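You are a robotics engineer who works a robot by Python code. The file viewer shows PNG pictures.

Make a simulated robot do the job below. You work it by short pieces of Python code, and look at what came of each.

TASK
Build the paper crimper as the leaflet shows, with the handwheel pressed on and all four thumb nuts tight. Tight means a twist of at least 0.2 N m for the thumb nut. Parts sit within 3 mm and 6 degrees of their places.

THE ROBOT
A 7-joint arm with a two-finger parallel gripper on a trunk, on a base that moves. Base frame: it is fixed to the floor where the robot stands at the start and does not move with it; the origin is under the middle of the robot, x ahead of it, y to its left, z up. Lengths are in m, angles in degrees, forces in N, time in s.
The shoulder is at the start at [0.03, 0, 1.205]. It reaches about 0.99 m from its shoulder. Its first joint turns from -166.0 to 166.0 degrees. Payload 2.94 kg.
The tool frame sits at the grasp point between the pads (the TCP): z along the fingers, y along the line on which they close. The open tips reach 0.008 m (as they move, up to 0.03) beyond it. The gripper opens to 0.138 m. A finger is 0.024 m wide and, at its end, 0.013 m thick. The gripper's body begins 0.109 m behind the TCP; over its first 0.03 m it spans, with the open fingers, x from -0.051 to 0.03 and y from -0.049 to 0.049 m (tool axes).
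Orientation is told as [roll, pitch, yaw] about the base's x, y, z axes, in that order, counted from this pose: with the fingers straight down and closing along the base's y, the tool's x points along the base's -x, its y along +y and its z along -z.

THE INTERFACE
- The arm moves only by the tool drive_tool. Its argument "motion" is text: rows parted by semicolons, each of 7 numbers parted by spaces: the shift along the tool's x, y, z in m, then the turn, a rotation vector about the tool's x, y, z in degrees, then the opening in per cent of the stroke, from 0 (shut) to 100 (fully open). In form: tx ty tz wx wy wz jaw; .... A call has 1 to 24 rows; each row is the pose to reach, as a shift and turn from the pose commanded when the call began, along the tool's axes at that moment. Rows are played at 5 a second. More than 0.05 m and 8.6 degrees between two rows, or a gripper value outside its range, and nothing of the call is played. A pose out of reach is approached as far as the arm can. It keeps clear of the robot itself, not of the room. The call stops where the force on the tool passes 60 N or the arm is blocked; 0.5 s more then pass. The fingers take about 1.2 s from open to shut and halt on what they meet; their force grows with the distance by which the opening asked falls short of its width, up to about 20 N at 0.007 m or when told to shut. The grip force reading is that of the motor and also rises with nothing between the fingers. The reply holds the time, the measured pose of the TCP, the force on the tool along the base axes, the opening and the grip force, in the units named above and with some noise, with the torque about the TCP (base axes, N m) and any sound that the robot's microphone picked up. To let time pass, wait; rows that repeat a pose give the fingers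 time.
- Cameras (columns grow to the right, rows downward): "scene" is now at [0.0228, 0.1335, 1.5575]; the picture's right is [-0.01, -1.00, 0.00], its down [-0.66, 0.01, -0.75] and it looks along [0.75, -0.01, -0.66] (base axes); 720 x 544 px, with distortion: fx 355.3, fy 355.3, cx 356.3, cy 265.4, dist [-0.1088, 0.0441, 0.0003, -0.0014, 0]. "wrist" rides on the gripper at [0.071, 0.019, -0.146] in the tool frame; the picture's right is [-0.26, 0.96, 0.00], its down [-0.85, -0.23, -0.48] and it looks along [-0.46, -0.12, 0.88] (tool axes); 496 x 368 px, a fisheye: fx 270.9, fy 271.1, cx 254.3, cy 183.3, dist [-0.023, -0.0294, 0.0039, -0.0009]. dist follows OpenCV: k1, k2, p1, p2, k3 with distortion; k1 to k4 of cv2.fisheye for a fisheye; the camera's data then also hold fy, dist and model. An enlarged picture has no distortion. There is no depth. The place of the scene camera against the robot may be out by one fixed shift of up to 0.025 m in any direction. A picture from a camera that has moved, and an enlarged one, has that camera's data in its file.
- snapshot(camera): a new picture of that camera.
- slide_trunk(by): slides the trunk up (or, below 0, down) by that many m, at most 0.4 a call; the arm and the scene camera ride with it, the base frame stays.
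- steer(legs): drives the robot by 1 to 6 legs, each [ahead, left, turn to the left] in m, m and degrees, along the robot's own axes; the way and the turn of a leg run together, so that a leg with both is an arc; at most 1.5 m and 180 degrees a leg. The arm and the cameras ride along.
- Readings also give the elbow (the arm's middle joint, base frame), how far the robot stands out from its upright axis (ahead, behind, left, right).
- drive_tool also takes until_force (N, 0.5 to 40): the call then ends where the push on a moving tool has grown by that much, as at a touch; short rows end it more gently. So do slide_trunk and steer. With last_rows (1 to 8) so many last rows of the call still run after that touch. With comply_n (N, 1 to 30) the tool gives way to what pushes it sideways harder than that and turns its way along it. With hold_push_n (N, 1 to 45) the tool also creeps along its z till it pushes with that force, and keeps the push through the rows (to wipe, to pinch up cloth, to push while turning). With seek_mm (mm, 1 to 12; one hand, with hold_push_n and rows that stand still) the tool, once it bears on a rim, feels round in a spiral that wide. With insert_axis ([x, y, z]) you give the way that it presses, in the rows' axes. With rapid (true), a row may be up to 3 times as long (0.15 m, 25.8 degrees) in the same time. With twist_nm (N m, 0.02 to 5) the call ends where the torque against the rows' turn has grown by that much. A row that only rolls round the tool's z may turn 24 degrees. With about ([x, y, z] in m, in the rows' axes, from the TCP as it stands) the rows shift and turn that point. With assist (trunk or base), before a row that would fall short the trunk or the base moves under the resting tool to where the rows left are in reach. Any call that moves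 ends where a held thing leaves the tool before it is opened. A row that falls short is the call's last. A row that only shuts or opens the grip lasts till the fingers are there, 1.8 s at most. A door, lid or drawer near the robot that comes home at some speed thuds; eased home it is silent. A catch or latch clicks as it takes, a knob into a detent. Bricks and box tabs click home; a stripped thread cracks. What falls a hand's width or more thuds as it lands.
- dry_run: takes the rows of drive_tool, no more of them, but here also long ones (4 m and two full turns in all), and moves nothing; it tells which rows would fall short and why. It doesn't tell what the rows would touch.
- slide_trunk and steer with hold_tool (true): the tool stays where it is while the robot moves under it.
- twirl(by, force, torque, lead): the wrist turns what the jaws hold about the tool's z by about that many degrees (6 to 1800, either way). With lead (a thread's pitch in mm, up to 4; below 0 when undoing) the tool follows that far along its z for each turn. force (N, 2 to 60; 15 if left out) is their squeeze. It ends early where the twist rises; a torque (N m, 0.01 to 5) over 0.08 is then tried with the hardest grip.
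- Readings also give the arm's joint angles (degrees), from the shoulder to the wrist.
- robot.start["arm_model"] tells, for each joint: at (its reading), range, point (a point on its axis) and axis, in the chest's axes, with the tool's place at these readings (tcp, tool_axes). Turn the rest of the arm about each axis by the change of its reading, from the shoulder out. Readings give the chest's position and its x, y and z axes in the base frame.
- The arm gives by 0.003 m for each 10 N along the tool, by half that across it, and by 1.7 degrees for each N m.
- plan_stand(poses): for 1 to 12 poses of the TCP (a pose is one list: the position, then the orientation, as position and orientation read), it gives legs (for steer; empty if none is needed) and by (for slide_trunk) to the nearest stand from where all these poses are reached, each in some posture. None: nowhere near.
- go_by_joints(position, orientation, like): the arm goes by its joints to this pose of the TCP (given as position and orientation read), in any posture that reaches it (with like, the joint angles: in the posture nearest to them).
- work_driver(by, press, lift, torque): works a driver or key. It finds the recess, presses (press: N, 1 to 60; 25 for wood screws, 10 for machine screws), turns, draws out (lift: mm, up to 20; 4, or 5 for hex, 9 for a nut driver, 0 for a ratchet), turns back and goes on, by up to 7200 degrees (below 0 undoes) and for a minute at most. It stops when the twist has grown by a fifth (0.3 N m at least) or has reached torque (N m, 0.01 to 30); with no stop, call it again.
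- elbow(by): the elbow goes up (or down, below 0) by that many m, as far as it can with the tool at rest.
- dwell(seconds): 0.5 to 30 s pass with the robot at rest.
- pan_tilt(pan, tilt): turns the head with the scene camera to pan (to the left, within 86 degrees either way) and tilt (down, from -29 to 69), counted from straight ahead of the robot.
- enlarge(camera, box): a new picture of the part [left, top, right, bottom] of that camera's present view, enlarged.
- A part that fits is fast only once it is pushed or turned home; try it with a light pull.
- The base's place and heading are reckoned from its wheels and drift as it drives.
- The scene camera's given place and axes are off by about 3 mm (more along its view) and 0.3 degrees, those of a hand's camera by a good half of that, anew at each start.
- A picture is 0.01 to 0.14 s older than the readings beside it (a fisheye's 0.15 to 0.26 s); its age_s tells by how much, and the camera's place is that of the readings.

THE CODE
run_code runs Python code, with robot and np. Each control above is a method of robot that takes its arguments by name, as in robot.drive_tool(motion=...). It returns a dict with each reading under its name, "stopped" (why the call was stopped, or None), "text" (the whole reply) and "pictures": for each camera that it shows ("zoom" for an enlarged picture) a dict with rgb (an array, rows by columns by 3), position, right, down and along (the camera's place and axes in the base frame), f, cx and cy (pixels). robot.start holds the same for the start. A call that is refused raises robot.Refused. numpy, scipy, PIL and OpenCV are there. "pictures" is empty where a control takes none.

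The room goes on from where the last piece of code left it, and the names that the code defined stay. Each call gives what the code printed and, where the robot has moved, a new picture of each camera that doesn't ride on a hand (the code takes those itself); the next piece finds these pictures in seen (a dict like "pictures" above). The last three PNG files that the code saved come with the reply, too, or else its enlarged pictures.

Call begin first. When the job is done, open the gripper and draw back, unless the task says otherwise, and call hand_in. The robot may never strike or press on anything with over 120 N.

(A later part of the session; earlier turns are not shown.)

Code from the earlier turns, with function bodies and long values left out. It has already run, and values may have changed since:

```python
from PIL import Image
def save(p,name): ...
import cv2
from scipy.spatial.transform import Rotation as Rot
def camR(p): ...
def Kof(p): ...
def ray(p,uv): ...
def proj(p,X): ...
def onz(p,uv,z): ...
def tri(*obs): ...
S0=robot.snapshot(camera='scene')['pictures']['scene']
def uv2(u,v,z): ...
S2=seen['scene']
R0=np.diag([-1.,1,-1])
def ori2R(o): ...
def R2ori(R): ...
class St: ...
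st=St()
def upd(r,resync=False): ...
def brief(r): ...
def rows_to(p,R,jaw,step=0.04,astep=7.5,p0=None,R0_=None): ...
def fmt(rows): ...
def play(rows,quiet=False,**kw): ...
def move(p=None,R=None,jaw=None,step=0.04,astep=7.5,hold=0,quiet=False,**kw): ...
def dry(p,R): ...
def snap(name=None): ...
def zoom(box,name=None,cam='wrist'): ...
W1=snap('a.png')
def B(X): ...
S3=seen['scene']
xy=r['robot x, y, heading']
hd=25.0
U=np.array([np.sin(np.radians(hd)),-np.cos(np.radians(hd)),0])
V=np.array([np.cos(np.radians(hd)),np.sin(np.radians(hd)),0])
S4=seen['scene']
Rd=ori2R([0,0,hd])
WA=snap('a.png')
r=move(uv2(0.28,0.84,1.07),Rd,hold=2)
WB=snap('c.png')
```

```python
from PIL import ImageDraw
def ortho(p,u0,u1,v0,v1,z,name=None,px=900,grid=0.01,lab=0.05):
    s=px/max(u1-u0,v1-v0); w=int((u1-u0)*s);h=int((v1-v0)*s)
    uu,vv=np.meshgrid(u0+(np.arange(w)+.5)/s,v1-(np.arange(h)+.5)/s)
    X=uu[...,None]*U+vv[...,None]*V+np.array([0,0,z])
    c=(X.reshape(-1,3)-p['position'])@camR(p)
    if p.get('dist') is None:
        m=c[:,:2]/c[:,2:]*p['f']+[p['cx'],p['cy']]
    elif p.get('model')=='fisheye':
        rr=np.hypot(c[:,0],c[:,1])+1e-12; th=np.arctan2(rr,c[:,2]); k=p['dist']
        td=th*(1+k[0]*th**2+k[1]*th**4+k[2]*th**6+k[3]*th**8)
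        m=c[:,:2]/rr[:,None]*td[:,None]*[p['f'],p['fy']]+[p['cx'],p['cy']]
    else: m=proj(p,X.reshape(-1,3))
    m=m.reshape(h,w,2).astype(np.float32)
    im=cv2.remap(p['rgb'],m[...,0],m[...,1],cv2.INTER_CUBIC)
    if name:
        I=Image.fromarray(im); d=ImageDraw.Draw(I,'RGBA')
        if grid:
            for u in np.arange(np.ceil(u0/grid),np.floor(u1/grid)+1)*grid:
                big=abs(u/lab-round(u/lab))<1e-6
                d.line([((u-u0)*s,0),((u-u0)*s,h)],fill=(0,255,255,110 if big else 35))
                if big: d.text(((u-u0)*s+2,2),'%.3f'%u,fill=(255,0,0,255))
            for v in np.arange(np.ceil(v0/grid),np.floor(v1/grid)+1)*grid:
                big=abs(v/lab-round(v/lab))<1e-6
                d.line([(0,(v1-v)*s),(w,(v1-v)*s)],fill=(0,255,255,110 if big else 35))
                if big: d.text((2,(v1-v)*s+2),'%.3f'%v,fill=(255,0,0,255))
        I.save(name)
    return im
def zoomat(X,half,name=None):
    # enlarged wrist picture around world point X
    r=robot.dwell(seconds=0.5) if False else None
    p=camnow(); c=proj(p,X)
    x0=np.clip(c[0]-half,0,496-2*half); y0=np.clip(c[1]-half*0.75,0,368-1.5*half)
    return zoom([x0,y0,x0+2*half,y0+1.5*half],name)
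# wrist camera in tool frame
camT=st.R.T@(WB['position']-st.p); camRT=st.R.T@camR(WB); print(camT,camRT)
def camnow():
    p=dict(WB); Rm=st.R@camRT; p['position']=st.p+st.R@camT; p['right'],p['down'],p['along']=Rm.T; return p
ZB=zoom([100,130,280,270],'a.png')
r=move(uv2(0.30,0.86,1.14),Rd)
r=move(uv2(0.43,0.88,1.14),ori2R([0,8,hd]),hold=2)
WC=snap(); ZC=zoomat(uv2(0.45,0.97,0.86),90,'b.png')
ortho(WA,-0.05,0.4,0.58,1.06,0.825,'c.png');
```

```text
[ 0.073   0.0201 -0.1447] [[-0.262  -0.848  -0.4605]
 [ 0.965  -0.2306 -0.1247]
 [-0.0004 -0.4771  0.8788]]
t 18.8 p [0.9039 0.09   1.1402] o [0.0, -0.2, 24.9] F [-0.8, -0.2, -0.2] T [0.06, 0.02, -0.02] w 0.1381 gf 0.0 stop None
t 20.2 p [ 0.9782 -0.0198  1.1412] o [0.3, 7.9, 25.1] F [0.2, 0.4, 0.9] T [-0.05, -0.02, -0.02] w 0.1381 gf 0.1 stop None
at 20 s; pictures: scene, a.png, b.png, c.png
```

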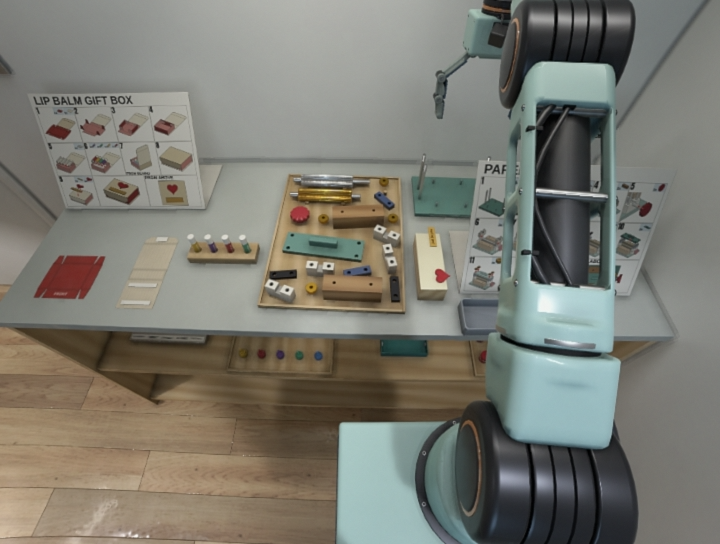

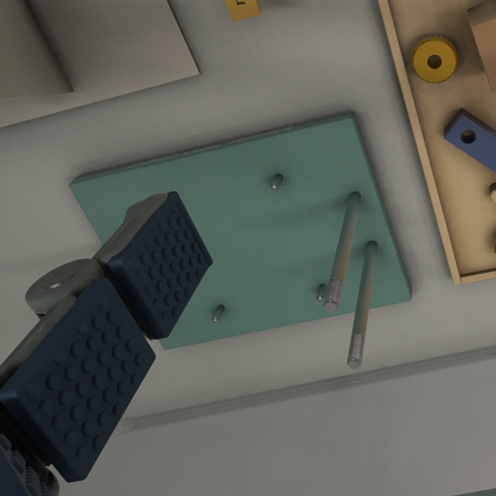

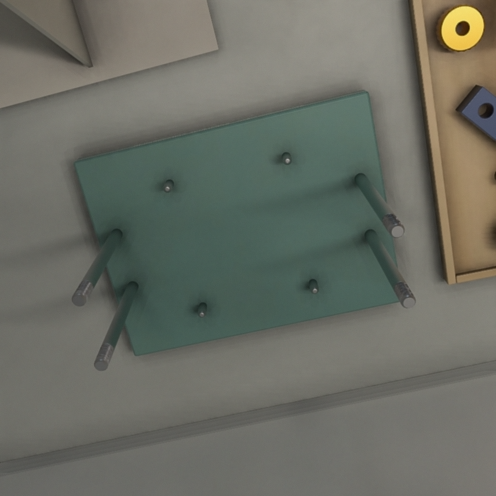

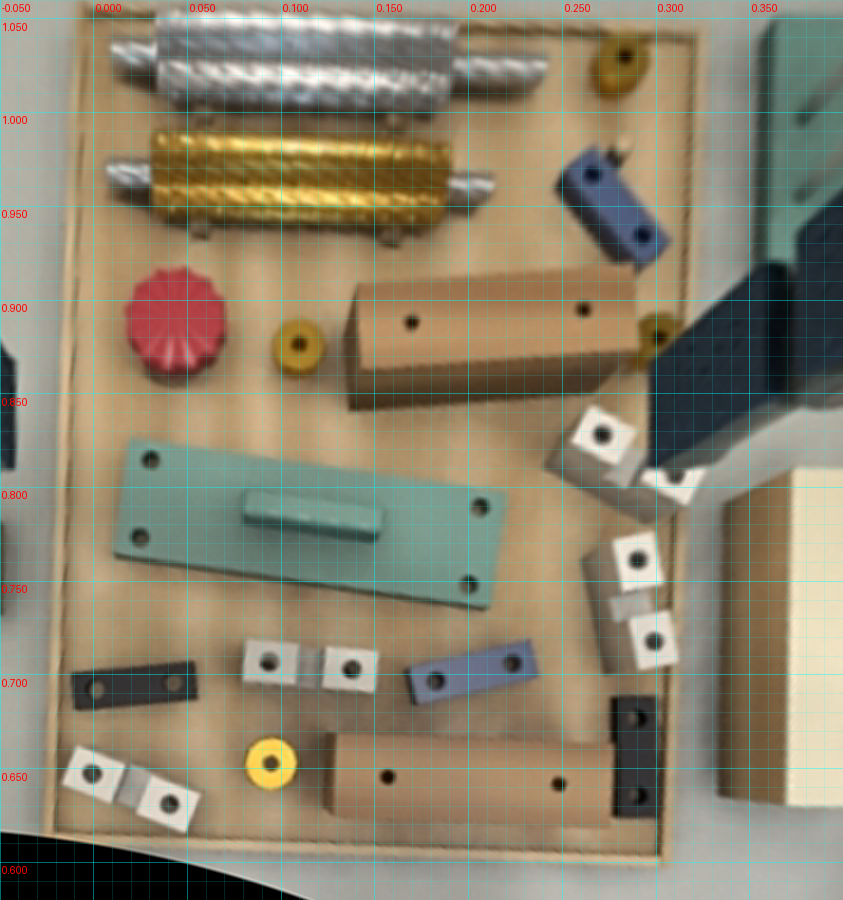

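```python
for nm,a,b in [('FL',(352,115),(367,93)),('FR',(70,185),(75,163)),('BR',(163,349),(137,355)),('rodLF top',(331,305),(397,231)),('rodLB top',(354,364),(408,302)),('rodLF bot',(356,196),(360,178)),('pinFL',(275,187),(287,161)),('pinBR',(216,319),(202,312)),('nut',(434,61),(462,28)),('leafbase',(200,74),(219,49))]:
    X,e=tri((ZB,a),(ZC,b)); print(nm,B(X),e)
print(st.r['text'])
for v in [0.90,0.92,0.93,0.94,0.95,0.96,0.97,0.98]:
    print(v,dry(uv2(0.36,v,0.96),Rd))
```

```text
FL [0.349  0.895  0.8284] [0.0011 0.0011]
FR [0.5485 0.8901 0.8324] [0.0001 0.0001]
BR [0.5508 1.0367 0.8366] [0.0013 0.0013]
rodLF top [0.3642 0.9487 0.9531] [0.0009 0.0009]
rodLB top [0.3654 0.989  0.9539] [0.0006 0.0006]
rodLF bot [0.3644 0.9487 0.8335] [0.0002 0.0002]
pinFL [0.4093 0.922  0.8472] [0.0004 0.0004]
pinBR [0.4918 1.0115 0.848 ] [0.0001 0.0001]
nut [0.2878 0.8701 0.8429] [0.0006 0.0006]
leafbase [0.435  0.8446 0.8219] [0.0002 0.0002]
t: 20.2
position: [0.9782, -0.0198, 1.1412]
orientation: [0.3, 7.9, 25.1]
wrist_force: [0.2, 0.4, 0.9]
mean force: [0.17, -0.68, 0.51]
wrist_torque: [-0.05, -0.02, -0.02]
gripper_width: 0.1381
finger_force: 0.1
joint angles: [6.6, 54.5, -5.1, 37.2, 3.1, 96.2, -9.2]
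elbow: [0.6751, -0.1025, 1.3872]
joints allow a turn about the tool's z of: [190.0, -170.0]
trunk travel left (down, up): [-0.425, 0.029]
robot x, y, heading: [0.352, -0.2129, 25.6]
stands out: [0.731, 0.283, 0.283, 0.283]
chest position: [0.3529, -0.2143, 1.2044]
chest axes: [[0.9022, 0.4314, 0.0002], [-0.4314, 0.9022, -0.0003], [-0.0003, 0.0001, 1.0]]
head pan, tilt: [0.0, 55.1]
0.9 every row is in reach
0.92 every row is in reach
0.93 every row is in reach
0.94 every row is in reach
0.95 every row is in reach
0.96 every row is in reach
0.97 every row is in reach
0.98 would fall short: row 1 (row 1: the arm is stretched; short by 0.027 m and 1.0 degrees; no clear posture reaches the last pose from here; it does with the base 0.1 m ahead and 0.0 to the left; it does with the tool turned by [6.0, -14.0, 0.0] degrees about the base axes; with assist the robot looks for a place from which the rows are in reach)
at 20 s; pictures: scene
```

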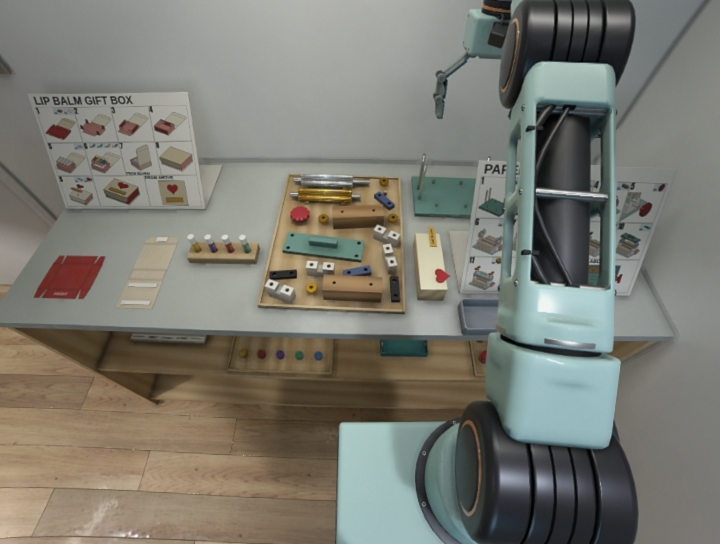

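```python
t0=st.r['t']
r=upd(robot.steer(legs=[[0.033,-0.075,0]]),True); print(r['text']); print('dt',r['t']-t0)
xy=r['robot x, y, heading']; print(B([xy[0],xy[1],0]))
for i in range(8):
    r=robot.snapshot(camera='wrist'); p=r['pictures']['wrist']
    if i==0: print(r.keys())
    print(r.get('t'),r.get('position'),r.get('orientation'),p['position'],p['along'],r.get('chest position'))
for u,v,z in [(0.42,0.97,0.9),(0.42,0.99,0.9),(0.42,1.0,0.9),(0.42,1.02,0.9),(0.42,1.04,0.9)]:
    r=robot.plan_stand(poses=[list(uv2(u,v,z))+[0,0,hd]])
    print((u,v,z),r['legs'],r['by'])
```

```text
t: 21.7
position: [1.0405, -0.0725, 1.1406]
orientation: [0.2, 7.9, 25.1]
wrist_force: [0.5, -0.3, -0.5]
wrist_torque: [0.01, -0.01, -0.03]
gripper_width: 0.1381
finger_force: 0.2
joint angles: [6.6, 54.5, -5.2, 37.4, 3.1, 96.1, -9.1]
elbow: [0.738, -0.1529, 1.3883]
trunk travel left (down, up): [-0.425, 0.029]
robot x, y, heading: [0.4166, -0.2681, 25.5]
stands out: [0.732, 0.283, 0.283, 0.283]
chest position: [0.4142, -0.2667, 1.2055]
chest axes: [[0.9015, 0.4327, 0.0], [-0.4327, 0.9015, 0.0001], [0.0, -0.0001, 1.0]]
head pan, tilt: [0.0, 55.1]
dt 1.5
[0.419  0.2643 0.    ]
dict_keys(['stopped', 'text', 'taken', 'pictures'])
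None None None [ 0.9858 -0.077   1.2946] [ 0.355   0.0296 -0.9344] None
None None None [ 0.9858 -0.077   1.2946] [ 0.355   0.0296 -0.9344] None
None None None [ 0.9858 -0.077   1.2946] [ 0.355   0.0296 -0.9344] None
None None None [ 0.9858 -0.077   1.2946] [ 0.355   0.0296 -0.9344] None
None None None [ 0.9858 -0.077   1.2946] [ 0.355   0.0296 -0.9344] None
None None None [ 0.9858 -0.077   1.2946] [ 0.355   0.0296 -0.9344] None
None None None [ 0.9858 -0.077   1.2946] [ 0.355   0.0296 -0.9344] None
None None None [ 0.9858 -0.077   1.2946] [ 0.355   0.0296 -0.9344] None
(0.42, 0.97, 0.9) None None
(0.42, 0.99, 0.9) None None
(0.42, 1.0, 0.9) None None
(0.42, 1.02, 0.9) None None
(0.42, 1.04, 0.9) None None
at 22 s; pictures: scene
```

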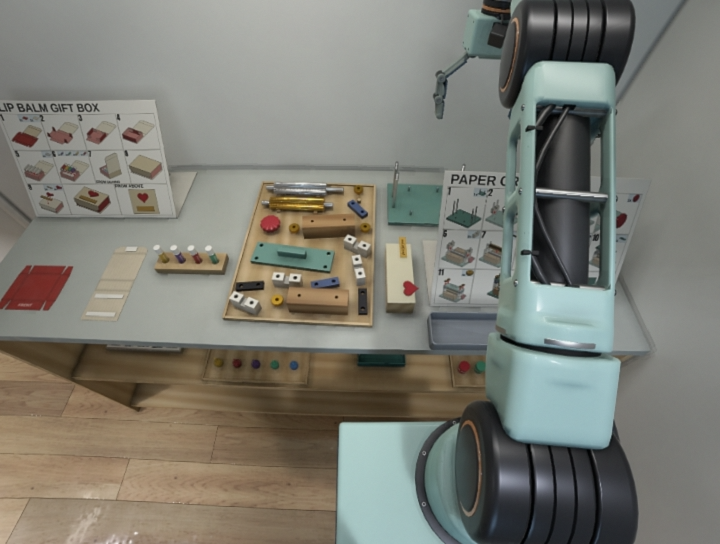

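```python
for i in range(8):
    r=upd(robot.dwell(seconds=0.5)); p=snap()
    print(r['t'],r['position'],r['orientation'],r['chest position'],r['robot x, y, heading'],st.R.T@(p['position']-st.p))
upd(r,True)
for u,v,z in [(0.365,0.989,0.99),(0.535,0.985,0.99),(0.535,0.985,0.95),(0.535,0.967,0.86),(0.45,1.01,0.88),(0.275,1.01,0.85)]:
    print((u,v,z),dry(uv2(u,v,z),Rd))
```

```text
22.2 [1.0407, -0.0726, 1.1406] [0.2, 7.9, 25.1] [0.4144, -0.2668, 1.2055] [0.4169, -0.2683, 25.5] [ 0.0721  0.0196 -0.1454]
22.8 [1.0408, -0.0727, 1.1406] [0.2, 7.9, 25.1] [0.4144, -0.2668, 1.2055] [0.4169, -0.2683, 25.5] [ 0.0722  0.0197 -0.1454]
23.3 [1.0408, -0.0727, 1.1406] [0.2, 7.9, 25.1] [0.4144, -0.2668, 1.2055] [0.4169, -0.2683, 25.5] [ 0.0722  0.0197 -0.1454]
23.8 [1.0407, -0.0727, 1.1406] [0.2, 7.9, 25.1] [0.4144, -0.2668, 1.2055] [0.4169, -0.2683, 25.5] [ 0.0721  0.0196 -0.1454]
24.3 [1.0407, -0.0727, 1.1406] [0.2, 7.9, 25.1] [0.4144, -0.2668, 1.2055] [0.4169, -0.2683, 25.5] [ 0.0721  0.0196 -0.1454]
24.8 [1.0407, -0.0727, 1.1406] [0.2, 7.9, 25.1] [0.4144, -0.2668, 1.2055] [0.4169, -0.2683, 25.5] [ 0.0721  0.0196 -0.1454]
25.3 [1.0407, -0.0727, 1.1406] [0.2, 7.9, 25.1] [0.4144, -0.2668, 1.2055] [0.4169, -0.2683, 25.5] [ 0.0721  0.0196 -0.1454]
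25.8 [1.0407, -0.0727, 1.1406] [0.2, 7.9, 25.1] [0.4144, -0.2668, 1.2055] [0.4169, -0.2683, 25.5] [ 0.0721  0.0196 -0.1454]
(0.365, 0.989, 0.99) every row is in reach
(0.535, 0.985, 0.99) every row is in reach
(0.535, 0.985, 0.95) every row is in reach
(0.535, 0.967, 0.86) every row is in reach
(0.45, 1.01, 0.88) would fall short: row 1 (row 1: the arm is stretched; short by 0.024 m and 1.0 degrees; no clear posture reaches the last pose from here; it does with the base 0.1 m ahead and 0.0 to the left; it does with the tool turned by [6.0, -14.0, 0.0] degrees about the base axes; with assist the robot looks for a place from which the rows are in reach)
(0.275, 1.01, 0.85) would fall short: row 1 (row 1: the arm is stretched; short by 0.071 m and 1.0 degrees; no clear posture reaches the last pose from here; it does with the base 0.1 m ahead and 0.0 to the left; it does with the tool turned by [28.0, -10.0, 0.0] degrees about the base axes; with assist the robot looks for a place from which the rows are in reach)
at 26 s; pictures: scene
```

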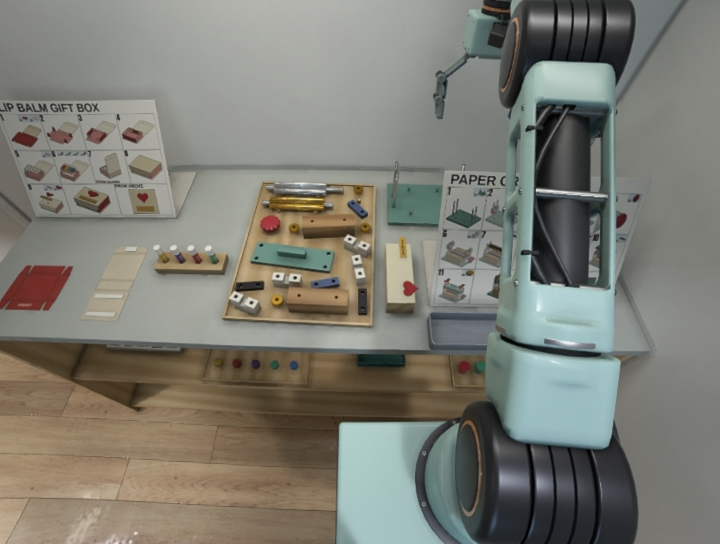

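```python
camT=np.array([0.071,0.019,-0.146])
def Rb(yaw=0,pitch=0,roll=0): # orientation in bench axes: yaw about z first, then tilt about bench left (pitch) and bench ahead (roll)
    Rh=Rot.from_euler('z',hd,degrees=True).as_matrix()
    return Rh@Rot.from_euler('zyx',[yaw,pitch,roll],degrees=True).as_matrix()@R0
def look(P,R,dist,**kw):
    ax=R@camRT[:,2]
    p=np.array(P)-ax*dist-R@camT
    return p
LOG=[]
def settle(n=1):
    r=upd(robot.dwell(seconds=0.5*n)); return r
r=move(uv2(0.25,0.80,1.14),Rd)
p=look(uv2(0.19,0.68,0.85),Rb(0,15),0.30); print(B(p))
r=move(p,Rb(0,15)); settle()
W=snap('a.png'); print(st.R.T@(W['position']-st.p),np.degrees(Rot.from_matrix(camRT.T@st.R.T@camR(W)).as_rotvec()))
Z=zoomat(uv2(0.19,0.68,0.85),90,'b.png'); print({k:v for k,v in Z.items() if k!='rgb'},Z['rgb'].shape)
Z=zoomat(uv2(0.115,0.70,0.85),42,'c.png'); print({k:v for k,v in Z.items() if k!='rgb'},Z['rgb'].shape)
```

```text
t 27.7 p [0.8302 0.1118 1.1397] o [-0.3, 0.1, 24.7] F [0.9, -0.2, -0.1] T [0.01, 0.02, 0.04] w 0.1381 gf 0.1 stop None
[0.1716 0.6456 0.981 ]
t 29.5 p [0.6576 0.1189 0.9807] o [-0.1, 14.8, 24.6] F [-0.5, 0.1, 0.5] T [0.02, 0.02, -0.01] w 0.1381 gf 0.0 stop None
[ 0.0731  0.0174 -0.1468] [ 0.1076  0.0696 -0.0949]
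{'position': array([0.6204, 0.1212, 1.1416]), 'right': array([-0.1735,  0.9825, -0.0674]), 'down': array([0.9522, 0.1848, 0.2431]), 'along': array([ 0.2513, -0.022 , -0.9676]), 'f': 698.6, 'cx': 251.8, 'cy': 250.0, 'age_s': 0.191} (496, 496, 3)
{'position': array([0.6204, 0.1212, 1.1416]), 'right': array([-0.1735,  0.9825, -0.0674]), 'down': array([0.9522, 0.1848, 0.2431]), 'along': array([ 0.2513, -0.022 , -0.9676]), 'f': 1462.2, 'cx': -144.5, 'cy': 246.7, 'age_s': 0.191} (496, 496, 3)
at 30 s; pictures: scene, a.png, b.png, c.png
```

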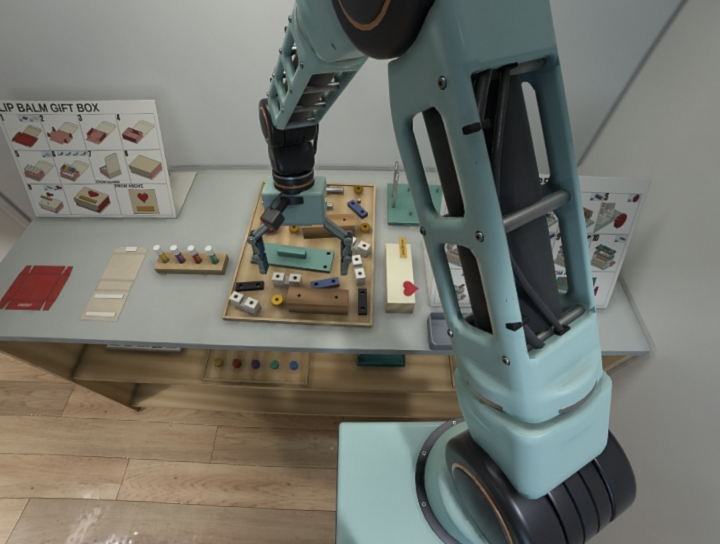

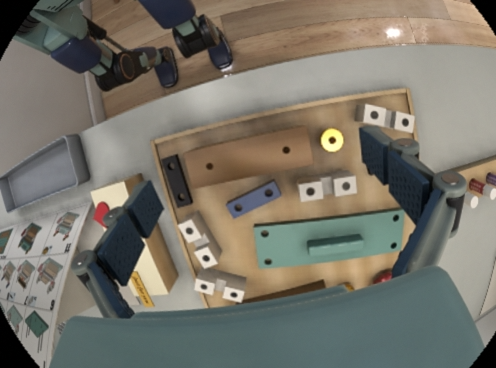

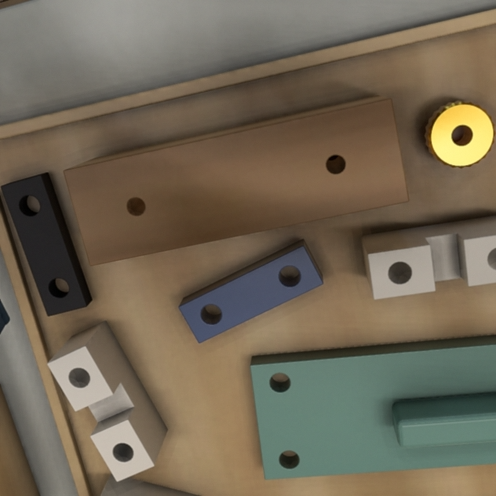

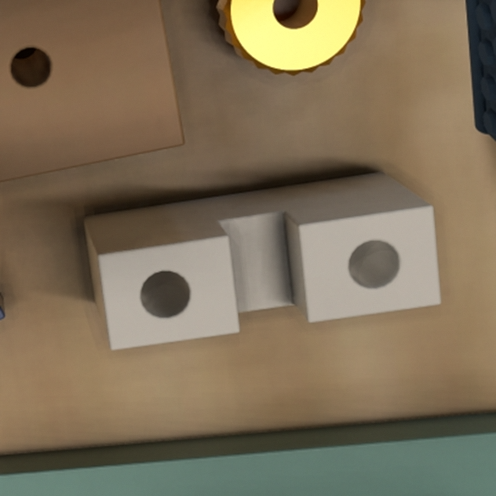

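```python
from scipy.ndimage import map_coordinates, gaussian_filter
from scipy.optimize import least_squares
def fitcircle(p,X,rad,n=(0,0,1),search=0.003,pol=+1,dbg=None,rtol=0.25):
    """circle of radius ~rad in the plane through X with normal n. pol=+1: darker inside. returns centre on the plane, radius, rms, inlier share"""
    X=np.array(X,float); n=np.array(n,float); n/=np.linalg.norm(n)
    e1=np.cross(n,[0.3,0.5,0.81]); e1/=np.linalg.norm(e1); e2=np.cross(n,e1)
    g=gaussian_filter(p['rgb'].astype(float),(0.7,0.7,0))
    ang=np.linspace(0,2*np.pi,60,endpoint=False); D=np.cos(ang)[:,None]*e1+np.sin(ang)[:,None]*e2
    # coarse
    s=0.0002; N=int((search+rad*1.6)/s); a=np.arange(-N,N+1)*s
    P=X+a[None,:,None]*e1+a[:,None,None]*e2
    uv=proj(p,P.reshape(-1,3)); gl=np.log(g.mean(2)+12)
    im=map_coordinates(gl,[uv[:,1],uv[:,0]],order=1,mode='nearest').reshape(len(a),len(a))
    gy,gx=np.gradient(gaussian_filter(im,1.0)); mag=np.hypot(gx,gy)+1e-9; w=np.tanh(mag/0.03)/mag; gx*=w; gy*=w
    best=(-1e9,None); M=int(search/s)
    for rr in rad*np.linspace(1-rtol,1+rtol,7):
        sc=np.zeros((2*M+1,2*M+1))
        for t in ang:
            dx=int(round(rr/s*np.cos(t)));dy=int(round(rr/s*np.sin(t)))
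            sl=(slice(N-M+dy,N+M+1+dy),slice(N-M+dx,N+M+1+dx))
            v=gx[sl]*np.cos(t)+gy[sl]*np.sin(t)
            sc+= np.abs(v) if pol==0 else pol*v
        k=np.unravel_index(sc.argmax(),sc.shape)
        if sc[k]>best[0]: best=(sc[k],(k[1]-M)*s,(k[0]-M)*s,rr)
    c=X+best[1]*e1+best[2]*e2; rr=best[3]
    for it in range(2):
        rs=rr+np.linspace(-0.0007,0.0007,29)
        P=c+D[:,None,:]*rs[None,:,None]; uv=proj(p,P.reshape(-1,3))
        prof=np.stack([map_coordinates(g[...,k],[uv[:,1],uv[:,0]],order=1,mode='nearest').reshape(60,-1) for k in range(3)],-1)
        d=np.gradient(gaussian_filter(prof,(0.6,1.2,0)),axis=1)
        d=np.linalg.norm(d,axis=2)*(1 if pol==0 else np.sign(pol*d.sum(2)))
        k=np.clip(d.argmax(1),1,27); i=np.arange(60)
        den=d[i,k-1]-2*d[i,k]+d[i,k+1]; off=np.clip(0.5*(d[i,k-1]-d[i,k+1])/np.where(np.abs(den)<1e-9,-1e-9,den),-1,1)
        re=rs[k]+off*(rs[1]-rs[0]); xy=np.c_[re*np.cos(ang),re*np.sin(ang)]
        f=least_squares(lambda q:np.hypot(xy[:,0]-q[0],xy[:,1]-q[1])-q[2],[0,0,rr],loss='cauchy',f_scale=0.0001,x_scale=1e-3)
        c=c+f.x[0]*e1+f.x[1]*e2; rr=f.x[2]
    inl=np.abs(f.fun)<0.0002
    if dbg is not None:
        pts=proj(p,c+D*rr)
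        for q in pts[::3]: cv2.circle(dbg,(int(round(q[0]*16)),int(round(q[1]*16))),12,(255,0,0),-1,cv2.LINE_AA,4)
    return c,rr,np.sqrt(np.mean(f.fun[inl]**2)) if inl.any() else 9,inl.mean()
Zc=Z
dbg=Z['rgb'].copy()
for uv in [(165,294),(374,264)]:
    c,rr,e,i=fitcircle(Z,onz(Z,uv,0.858),0.0048,dbg=dbg); print(B(c),rr,e,i)
save(dbg,'a.png')
r=robot.drive_tool(motion='0 0 0 0 0 0 100'); upd(r); print(r['pictures'].keys()); 
for i in range(3):
    settle(); W=snap(); print(st.p,st.r['orientation'],W['position'],st.R.T@(W['position']-st.p),np.degrees(Rot.from_matrix(camRT.T@st.R.T@camR(W)).as_rotvec()))
print(st.cp,R2ori(st.cR))
```

```text
[0.1319 0.7019 0.858 ] 0.004891838200692687 2.4934427508267887e-05 1.0
[0.0914 0.7056 0.858 ] 0.00490375482877469 3.284652715214347e-05 1.0
dict_keys([])
[0.6579 0.119  0.981 ] [-0.1, 14.7, 24.6] [0.6204 0.1212 1.1416] [ 0.0728  0.0174 -0.147 ] [ 0.1978  0.0469 -0.1133]
[0.6579 0.119  0.981 ] [-0.1, 14.7, 24.6] [0.6204 0.1212 1.1416] [ 0.0728  0.0174 -0.147 ] [ 0.1985  0.0469 -0.1128]
[0.6579 0.119  0.981 ] [-0.1, 14.7, 24.6] [0.6204 0.1212 1.1416] [ 0.0728  0.0174 -0.147 ] [ 0.1978  0.0469 -0.1133]
[0.6576 0.1173 0.981 ] [ 0. 15. 25.]
at 32 s; pictures: scene, a.png
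```

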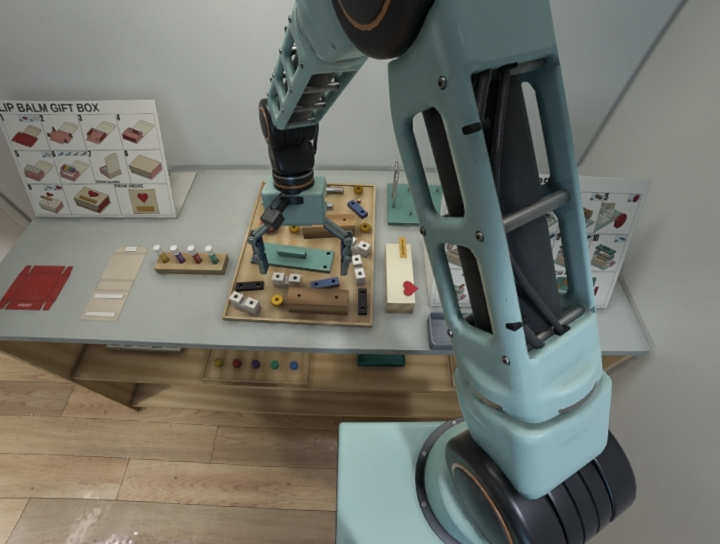

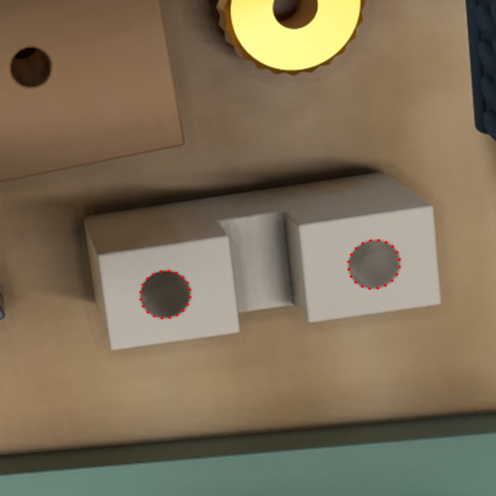

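```python
def zoomon(X,half=42,name=None,Wp=None):
    Wp=Wp or st.W
    c=proj(Wp,X)
    x0=np.clip(c[0]-half,0,496-2*half); y0=np.clip(c[1]-half,0,368-2*half)
    p=zoom([x0,y0,x0+2*half,y0+2*half],name); p['tcp']=st.p.copy(); p['tR']=st.R.copy(); p['q']=st.r['joint angles']; p['cp']=st.cp.copy(); p['cR']=st.cR.copy()
    return p
def shot(name=None):
    settle(); W=snap(name); W['tcp']=st.p.copy(); W['tR']=st.R.copy(); W['q']=st.r['joint angles']; st.W=W
    return W
def mis(W): return st.R.T@(W['position']-st.p)*1000,np.degrees(Rot.from_matrix(camRT.T@st.R.T@camR(W)).as_rotvec())
CAL=[]
PB=uv2(0.1117,0.7037,0.858); PBl=uv2(0.195,0.697,0.838); 
for yaw,pitch,roll,dist in [(0,0,0,0.25),(0,20,0,0.33),(0,-10,0,0.33),(50,0,0,0.25),(95,0,0,0.3),(140,0,0,0.25),(170,0,0,0.33),(80,10,10,0.25),(-45,0,0,0.3),(-90,0,0,0.25),(-90,0,-15,0.33),(0,0,15,0.25)]:
    R=Rb(yaw,pitch,roll); p=look(uv2(0.14,0.70,0.858),R,dist)
    d=dry(p,R)
    if 'every row' not in d: print(yaw,pitch,roll,d[:150]); continue
    move(p,R,quiet=True); W=shot()
    zs=[zoomon(PB,50),zoomon(PBl,50)]
    CAL.append((W,zs)); print(yaw,pitch,roll,B(st.p),(st.p-st.cp)*1000,*mis(W),st.r['joint angles'])
```

```text
0 0 0 [0.1275 0.6579 0.934 ] [1.655  1.1694 2.3   ] [  73.322    17.7415 -144.9809] [ 0.0881  0.1196 -0.0749] [-38.1, 36.2, -0.5, 109.4, 0.6, 34.7, 38.0]
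0 20 0 [0.1171 0.6734 1.02  ] [-0.1036  0.8205 -1.0125] [  72.0943   19.1518 -145.8639] [0.1669 0.0749 0.1114] [-28.5, 40.4, 4.9, 86.1, 7.7, 70.6, 29.8]
0 -10 0 [0.1152 0.598  0.9844] [ 1.4079  3.5472 -1.3562] [  71.338    17.2135 -146.846 ] [ 0.2629 -0.0882  0.0338] [-53.9, 23.1, -5.7, 122.9, -11.6, 28.2, 59.7]
50 0 0 [0.1641 0.6621 0.9305] [-1.0051  1.6247 -1.2   ] [  72.2494   19.2904 -146.6487] [-0.0155 -0.0687  0.092 ] [-22.1, 35.6, 14.1, 113.1, -15.1, 33.2, -2.9]
95 0 0 [0.2054 0.6874 0.9748] [-1.42    2.7093 -0.84  ] [  70.8166   19.3929 -145.7924] [ 0.0421 -0.0869  0.0537] [-4.9, 32.0, 27.6, 113.2, -22.6, 39.8, -47.9]
140 0 0 [0.1758 0.727  0.9321] [0.1436 2.1272 0.4   ] [  69.445    19.5071 -144.8998] [ 0.1566  0.0362 -0.1521] [-2.8, 45.4, 34.3, 102.4, -35.7, 43.9, -83.3]
170 0 0 [0.1743 0.7756 1.0009] [-0.9235  1.2845 -1.104 ] [  69.964    20.2923 -146.1301] [ 0.1418 -0.1034 -0.0046] [4.0, 46.3, 44.7, 91.4, -37.0, 58.1, -117.2]
80 10 10 [0.1926 0.6939 0.9256] [-0.1281  1.3801 -0.0584] [  72.4239   21.0415 -146.2657] [ 0.0846 -0.0985 -0.0073] [1.4, 43.9, 29.0, 105.6, -10.7, 40.8, -50.2]
-45 0 0 [0.0783 0.6658 0.9746] [-0.2731  1.1878 -1.04  ] [  71.2191   19.882  -145.79  ] [ 0.0581  0.0197 -0.0541] [-51.0, 36.3, -12.4, 100.7, 10.4, 44.0, 79.3]
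-90 0 0 [0.0941 0.7131 0.9322] [0.0371 2.0133 0.5   ] [  69.9682   17.2834 -145.0304] [-0.0358 -0.0433 -0.0797] [-52.2, 45.4, -21.5, 95.0, 22.0, 44.0, 111.1]
-90 0 -15 [0.0235 0.7227 0.9757] [ 0.0521  1.1302 -0.4409] [  70.8433   20.4309 -145.2245] [ 0.1236 -0.1102  0.1435] [-60.9, 57.9, -27.9, 65.2, 13.3, 71.9, 128.2]
0 0 15 [0.1461 0.657  0.9301] [ 0.5183  1.633  -2.2387] [  72.599    18.5864 -146.9478] [0.1051 0.0825 0.0715] [-12.9, 34.0, 18.1, 119.9, 8.5, 20.4, 20.3]
at 60 s; pictures: scene, 197_zoom.png, 202_zoom.png, 203_zoom.png
```

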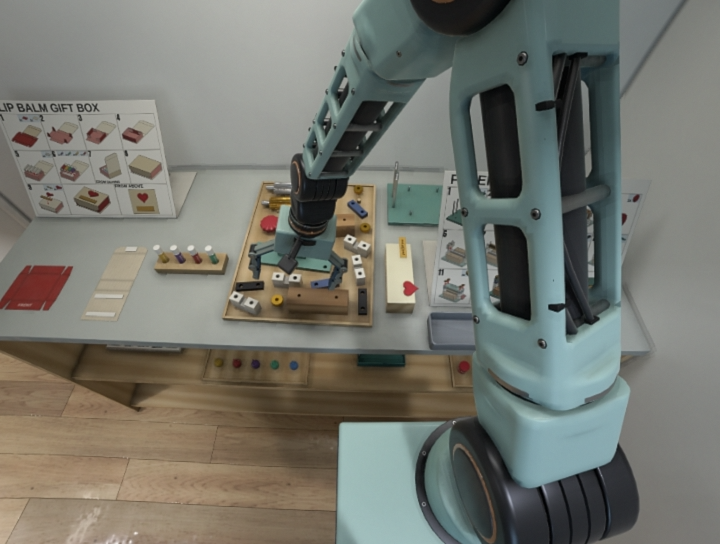

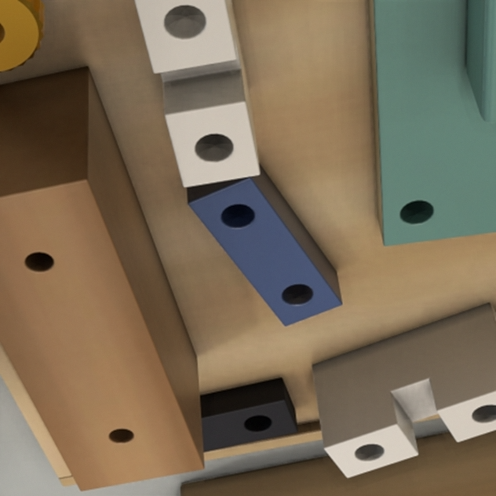

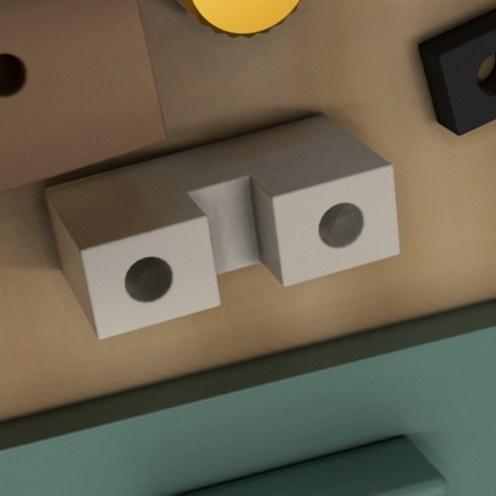

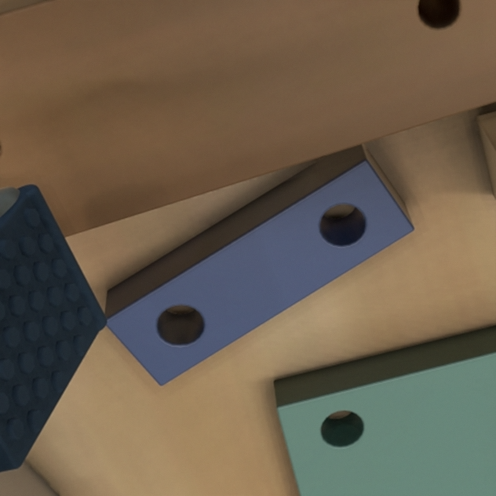

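```python
FE={'B1':(uv2(0.0914,0.7056,0.858),0),'B2':(uv2(0.1319,0.7019,0.858),0)}
Zl=CAL[-1][1][1]
FE['L1']=(onz(Zl,(342,224),0.838),1); FE['L2']=(onz(Zl,(181,325),0.838),1)
def gather(FE,search=0.004):
    obs=[]
    for i,(W,zs) in enumerate(CAL):
        for k,(X,j) in FE.items():
            Z=zs[j]; uv=proj(Z,X)
            if not(25<uv[0]<470 and 25<uv[1]<470): continue
            c,rr,e,inl=fitcircle(Z,X,0.0048,search=search,rtol=0.12)
            if inl>0.8 and e<0.0001: obs.append((i,k,Z,proj(Z,c),rr))
    return obs
obs=gather(FE,0.005)
for k in FE:
    X,e=tri(*[(o[2],o[3]) for o in obs if o[1]==k]); print(k,B(X),e*1000); FE[k]=(X,FE[k][1])
obs=gather(FE)
def corr(p,q,mode='cam'):
    p=dict(p)
    if mode=='cam': Rm=camR(p); o=np.array(p['position'])
    elif mode=='tcp': Rm=p['tR']@camRT; o=p['tcp']+p['tR']@camT
    else: Rm=p['cR']@camRT; o=p['cp']+p['cR']@camT
    p['position']=o+Rm@q[:3]; Rm=Rm@Rot.from_rotvec(q[3:6]).as_matrix(); p['right'],p['down'],p['along']=Rm.T
    return p
keys=list(FE)
for mode in['cam','tcp','cmd']:
    def res(x):
        out=[]
        for i,k,Z,uv,rr in obs:
            Zc=corr(Z,x[:6],mode); X=x[6+3*keys.index(k):9+3*keys.index(k)]
            out+=list((proj(Zc,X)-uv)/Z['f']*np.linalg.norm(X-Zc['position'])*1000)
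        return np.array(out)
    f=least_squares(res,np.r_[np.zeros(6),np.concatenate([FE[k][0] for k in keys])],x_scale=1e-3)
    print(mode,'rms mm',np.sqrt(np.mean(f.fun**2)),'dt',f.x[:3]*1000,'dr',np.degrees(f.x[3:6]))
    Xs=f.x[6:].reshape(-1,3); print(B(Xs),np.linalg.norm(Xs[0]-Xs[1]),np.linalg.norm(Xs[2]-Xs[3]))
    if mode=='cam':
        qc=f.x[:6].copy(); print(np.sqrt(np.diag(np.linalg.inv(f.jac.T@f.jac)))[:6]*np.sqrt(np.mean(f.fun**2))*[1e3,1e3,1e3,57,57,57])
        for o,e in zip(obs,f.fun.reshape(-1,2)): print(o[0],o[1],e.round(2),round(o[4]*2000,2))
```

```text
B1 [0.0919 0.7047 0.8629] [0.7889 0.6245 1.3495 0.2101 1.393  0.7081 0.5101 1.127  1.263  0.746  1.5955 0.6678]
B2 [0.1316 0.701  0.8628] [0.6965 0.7146 1.3663 0.1522 1.4111 0.7561 0.449  1.101  1.3705 0.6698 1.531  0.5851]
L1 [0.1773 0.6972 0.8428] [0.6362 0.8974 1.3886 0.229  1.3232 0.8298 0.4331 1.1184 1.5317 0.6804 1.4688 0.4078]
L2 [0.2162 0.7061 0.8427] [0.591  0.9664 1.421  0.3061 1.3623 0.7687 0.4148 1.1234 1.5626 0.6873 1.3827 0.3719]
cam rms mm 0.6827441457713466 dt [1.3211 1.262  0.1019] dr [ 0.0973 -0.2983  0.9534]
[[0.0923 0.7055 0.8643]
 [0.1317 0.7012 0.8642]
 [0.1771 0.6966 0.8442]
 [0.216  0.7048 0.8441]] 0.039654111025933025 0.03968191755786185
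[0.7982 0.7984 4.9065 0.1439 0.1569 0.652 ]
0 B1 [0.2  0.55] 9.51
0 B2 [0.15 0.52] 9.49
0 L1 [-0.    0.51] 9.6
0 L2 [-0.21  0.54] 9.52
1 B1 [0.07 0.28] 9.57
1 B2 [0.04 0.33] 9.51
1 L1 [-0.08  0.39] 10.07
1 L2 [-0.03  0.42] 9.93
2 B1 [ 1.41 -0.74] 9.51
2 B2 [ 1.5  -0.64] 9.51
2 L1 [ 1.4  -0.65] 9.53
2 L2 [ 1.44 -0.59] 9.5
3 B1 [-0.18 -0.36] 9.58
3 B2 [-0.01 -0.26] 9.58
3 L1 [ 0.11 -0.1 ] 9.81
3 L2 [ 0.19 -0.13] 9.74
4 B1 [ 0.68 -1.43] 9.54
4 B2 [ 0.62 -1.46] 9.55
4 L1 [ 0.54 -1.4 ] 10.04
4 L2 [ 0.48 -1.53] 10.07
5 B1 [-0.77 -0.32] 9.54
5 B2 [-0.76 -0.42] 9.54
5 L1 [-0.87 -0.57] 9.7
5 L2 [-0.85 -0.6 ] 9.95
6 B1 [0.26 0.45] 9.51
6 B2 [0.25 0.34] 9.47
6 L1 [-0.01  0.22] 9.7
6 L2 [-0.13  0.13] 9.81
7 B1 [-0.76  0.54] 9.55
7 B2 [-0.64  0.52] 9.57
7 L1 [-0.51  0.74] 9.91
7 L2 [-0.26  0.87] 10.12
8 B1 [-1.    0.19] 9.53
8 B2 [-1.07  0.22] 9.46
8 L1 [-1.32  0.15] 9.56
8 L2 [-1.39  0.14] 9.49
9 B1 [ 0.82 -0.03] 9.6
9 B2 [0.7  0.04] 9.54
9 L1 [0.59 0.08] 9.63
9 L2 [0.56 0.14] 9.53
10 B1 [-0.82  0.78] 9.5
10 B2 [-0.86  0.72] 9.46
10 L1 [-1.09  0.65] 9.47
10 L2 [-1.14  0.49] 9.45
11 B1 [0.85 0.05] 9.5
11 B2 [0.8  0.04] 9.5
11 L1 [0.58 0.09] 9.66
11 L2 [0.51 0.13] 9.6
tcp rms mm 0.47047121491382043 dt [-0.8931  1.5439  1.8451] dr [ 0.3531  0.1619 -0.4227]
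[[0.092  0.7051 0.8636]
 [0.1313 0.7018 0.8636]
 [0.1767 0.6984 0.8437]
 [0.2151 0.7076 0.8436]] 0.039476008335312666 0.03951187841544202
cmd rms mm 0.6261512060819144 dt [-1.1254  0.2516  5.1573] dr [ 0.004   0.2052 -0.5266]
[[0.0935 0.7044 0.8638]
 [0.1325 0.7013 0.8636]
 [0.1774 0.6981 0.8441]
 [0.2155 0.7072 0.844 ]] 0.03914458985118695 0.03911298791423405
at 60 s; pictures: none, as the robot has not moved
```

```python
def corr2(p,q,w):
    p=dict(p)
    Rc=camR(p); oc=np.array(p['position'])
    Rt=p['tR']@camRT; ot=p['tcp']+p['tR']@camT
    Rk=p['cR']@camRT; ok=p['cp']+p['cR']@camT
    Rm=Rt@Rot.from_rotvec(w[2]*Rot.from_matrix(Rt.T@Rc).as_rotvec()+w[3]*Rot.from_matrix(Rt.T@Rk).as_rotvec()).as_matrix()
    tcp=p['tcp']+w[0]*((oc-Rc@camRT.T@camT)-p['tcp'])+w[1]*(p['cp']-p['tcp'])
    o=tcp+Rm@camRT.T@camT
    p['position']=o+Rm@q[:3]; Rm=Rm@Rot.from_rotvec(q[3:6]).as_matrix(); p['right'],p['down'],p['along']=Rm.T
    return p
def res(x):
    out=[]
    for i,k,Z,uv,rr in obs:
        Zc=corr2(Z,x[:6],x[18:22]); X=x[6+3*keys.index(k):9+3*keys.index(k)]
        out+=list((proj(Zc,X)-uv)/Z['f']*np.linalg.norm(X-Zc['position'])*1000)
    return np.array(out)
f=least_squares(res,np.r_[np.zeros(6),np.concatenate([FE[k][0] for k in keys]),0.3,0.3,0.3,0.3],x_scale=[1e-3]*18+[1]*4)
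print('rms mm',np.sqrt(np.mean(f.fun**2)),'dt',f.x[:3]*1000,'dr',np.degrees(f.x[3:6]),'w',f.x[18:])
Xs=f.x[6:18].reshape(-1,3); print(B(Xs),np.linalg.norm(Xs[0]-Xs[1]),np.linalg.norm(Xs[2]-Xs[3]))
print(f.fun.reshape(-1,4,2).mean(1))
for W,zs in CAL:
    Z=zs[0]; Rc=camR(Z); print(((Z['position']-Rc@camRT.T@camT)-Z['tcp'])*1000,(Z['cp']-Z['tcp'])*1000, np.degrees(Rot.from_matrix(Z['tR'].T@Z['cR']).as_rotvec()))
```

```text
rms mm 0.32286811108258623 dt [-0.3634  0.8009  2.9899] dr [ 0.1173  0.0532 -0.136 ] w [0.2472 0.2133 0.5293 0.3333]
[[0.0925 0.705  0.8638]
 [0.1316 0.7015 0.8637]
 [0.1768 0.6979 0.844 ]
 [0.2151 0.7068 0.8439]] 0.03933547167709188 0.03933813390269988
[[-0.4913 -0.1253]
 [ 0.0053  0.337 ]
 [ 0.1023 -0.2462]
 [ 0.0707 -0.0755]
 [ 0.0714 -0.407 ]
 [-0.6674 -0.0104]
 [ 0.13    0.3045]
 [-0.032  -0.1198]
 [ 0.0346 -0.1413]
 [ 0.2521  0.5985]
 [-0.2056 -0.1165]
 [ 0.7356  0.0022]]
[-1.8685 -1.8335 -1.1022] [-1.655  -1.1694 -2.3   ] [-0.1997 -0.3002 -0.0995]
[-1.5368 -0.1864  0.1646] [ 0.1036 -0.8205  1.0125] [-0.366   0.2997 -0.0951]
[-0.2577 -2.1419  0.3355] [-1.4079 -3.5472  1.3562] [-0.2524  0.0995 -0.2956]
[-0.4231 -1.1916  0.6826] [ 1.0051 -1.6247  1.2   ] [ 0.  -0.2 -0. ]
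[-0.1764 -0.0815 -0.2644] [ 1.42   -2.7093  0.84  ] [-0.2     0.1    -0.0002]
[-1.3369 -0.3645 -1.2933] [-0.1436 -2.1272 -0.4   ] [ 0.3     0.0005 -0.2   ]
[-0.2961 -1.2199 -0.0315] [ 0.9235 -1.2845  1.104 ] [ 0.2  0.  -0. ]
[-1.2401 -2.1624  0.3029] [ 0.1281 -1.3801  0.0584] [ 0.1219 -0.3067 -0.1164]
[ 0.0082  1.0396 -0.27  ] [ 0.2731 -1.1878  1.04  ] [ 0.0998  0.1002 -0.1999]
[-1.2307 -1.7795 -0.9092] [-0.0371 -2.0133 -0.5   ] [-0.1     0.0001  0.1   ]
[ 1.1181  0.4911 -0.9539] [-0.0521 -1.1302  0.4409] [-0.2     0.2    -0.0003]
[-1.4963 -1.0491  0.7593] [-0.5183 -1.633   2.2387] [-0.3     0.1933  0.0513]
at 60 s; pictures: none, as the robot has not moved
```

```python
WQ=f.x[18:22].copy(); QC=f.x[:6].copy()
move(uv2(0.15,0.70,1.02),Rd,quiet=True)
def toolcam(p):
    # picture with its camera data expressed in the tool frame
    q=dict(p); q['position']=camT+camRT@QC[:3]; Rm=camRT@Rot.from_rotvec(QC[3:6]).as_matrix(); q['right'],q['down'],q['along']=Rm.T; return q
def jaw(j,n=1,quiet=False):
    r=play([(st.cp.copy(),st.cR.copy(),j)]*n)
    if not quiet: brief(r)
    return r
FG={}
ims=[]
for j in [60,40,25,15,0]:
    r=jaw(j); W=shot(); Z=zoom([134,40,374,280]); FG[j]=(st.r['gripper_width'],W,Z); ims.append(Z['rgb'])
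save(np.hstack(ims[:2]),'a.png'); save(np.hstack(ims[2:4]),'b.png'); save(ims[4],'c.png')
```

```text
t 62.2 p [0.6957 0.1618 1.0204] o [-0.2, 0.0, 25.0] F [0.2, -0.5, 0.1] T [0.03, 0.0, -0.02] w 0.0827 gf 0.0 stop None
t 63.4 p [0.6958 0.1618 1.0205] o [-0.2, 0.0, 25.0] F [-0.9, -0.1, 0.7] T [0.0, 0.0, -0.04] w 0.0548 gf 0.1 stop None
t 64.7 p [0.6958 0.1618 1.0205] o [-0.2, 0.0, 25.0] F [0.5, 0.3, -0.3] T [0.04, -0.01, -0.03] w 0.035 gf 0.1 stop None
t 65.8 p [0.6958 0.1618 1.0205] o [-0.2, 0.0, 25.0] F [-0.7, -0.7, 0.4] T [0.01, 0.0, -0.03] w 0.0211 gf 0.0 stop None
t 67.0 p [0.6958 0.1618 1.0205] o [-0.2, 0.0, 25.0] F [0.9, 0.8, 0.9] T [-0.01, 0.04, 0.03] w 0.0 gf 15.9 stop None
at 67 s; pictures: scene, a.png, b.png, c.png
```

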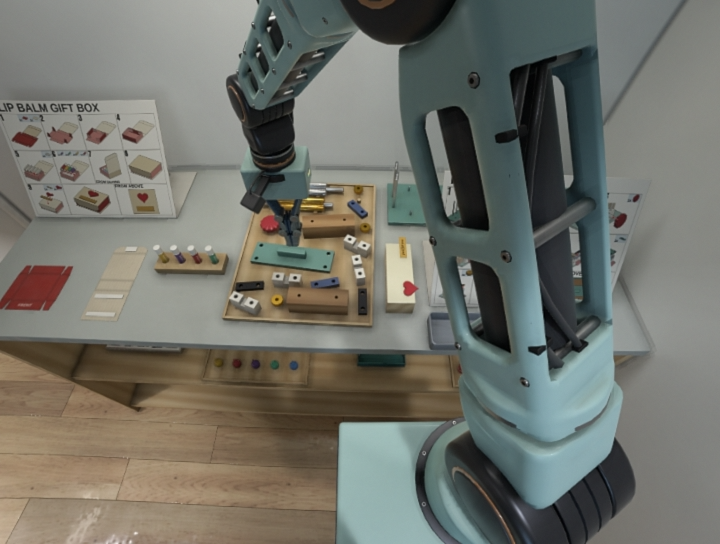

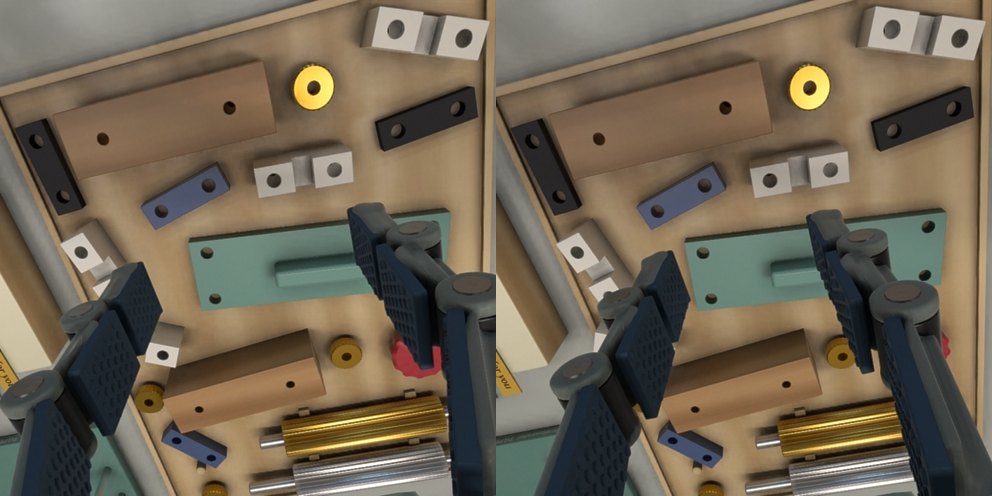

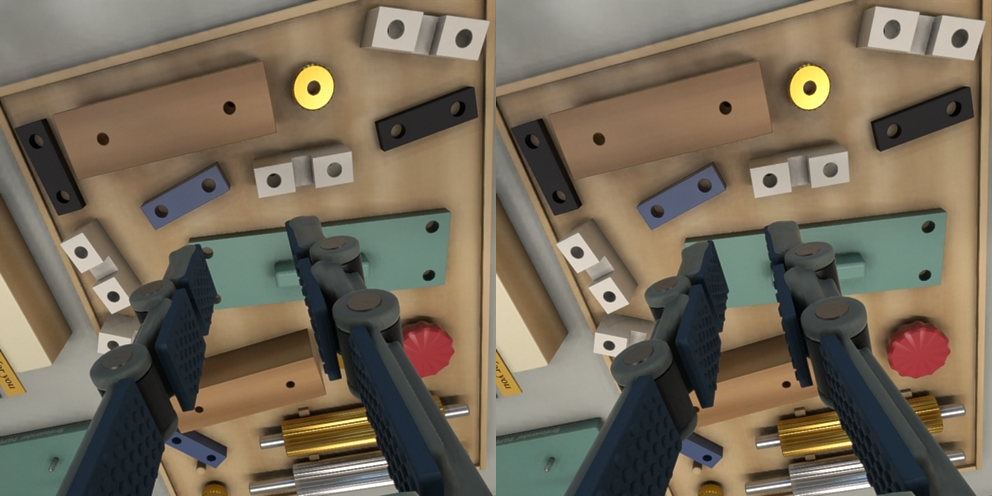

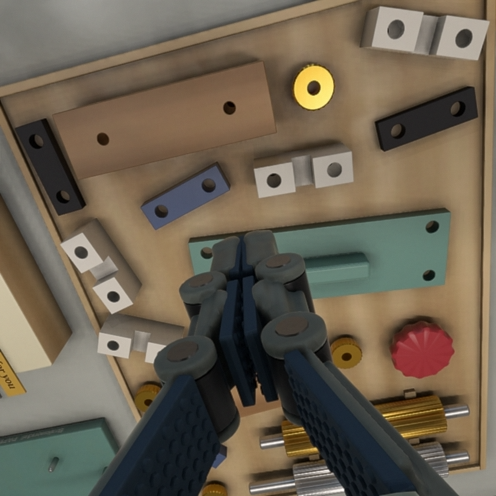

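```python
def planeimg(p,O,e1,e2,a0,a1,b0,b1,name=None,px=800,grid=0.01,lab=0.02):
    s=px/max(a1-a0,b1-b0); w=int((a1-a0)*s);h=int((b1-b0)*s)
    aa,bb=np.meshgrid(a0+(np.arange(w)+.5)/s,b1-(np.arange(h)+.5)/s)
    X=O+aa[...,None]*np.array(e1)+bb[...,None]*np.array(e2)
    c=(X.reshape(-1,3)-p['position'])@camR(p)
    m=(c[:,:2]/c[:,2:]*p['f']+[p['cx'],p['cy']]) if p.get('dist') is None else proj(p,X.reshape(-1,3))
    m=m.reshape(h,w,2).astype(np.float32)
    im=cv2.remap(p['rgb'],m[...,0],m[...,1],cv2.INTER_CUBIC)
    I=Image.fromarray(im); d=ImageDraw.Draw(I,'RGBA')
    if grid:
        for u in np.arange(np.ceil(a0/grid),np.floor(a1/grid)+1)*grid:
            big=abs(u/lab-round(u/lab))<1e-6
            d.line([((u-a0)*s,0),((u-a0)*s,h)],fill=(0,255,255,110 if big else 45))
            if big: d.text(((u-a0)*s+2,2),'%.0f'%(u*1000),fill=(255,0,0,255))
        for v in np.arange(np.ceil(b0/grid),np.floor(b1/grid)+1)*grid:
            big=abs(v/lab-round(v/lab))<1e-6
            d.line([(0,(b1-v)*s),(w,(b1-v)*s)],fill=(0,255,255,110 if big else 45))
            if big: d.text((2,(b1-v)*s+2),'%.0f'%(v*1000),fill=(255,0,0,255))
    if name: I.save(name)
    return np.array(I)
R=Rb(0,-35); p=uv2(0.12,0.70,1.15); print(dry(p,R))
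move(p,R,jaw=15); settle()
S=robot.snapshot(camera='scene')['pictures']['scene']; c=proj(S,st.p-st.R[:,2]*0.06); print(c)
Z=zoom([c[0]-80,c[1]-80,c[0]+80,c[1]+80],cam='scene')
print('view dir in tool',st.R.T@(st.p-S['position']))
planeimg(Z,st.p,st.R[:,1],-st.R[:,2],-0.09,0.09,-0.05,0.18,'a.png');
```

```text
every row is in reach
t 68.9 p [0.683  0.1886 1.1483] o [-0.2, -34.9, 25.2] F [-0.7, -0.8, -0.6] T [0.01, 0.0, 0.02] w 0.0206 gf 0.2 stop None
[245.2924 172.8779]
view dir in tool [-0.134   0.1657  0.5632]
at 69 s; pictures: scene, a.png
```

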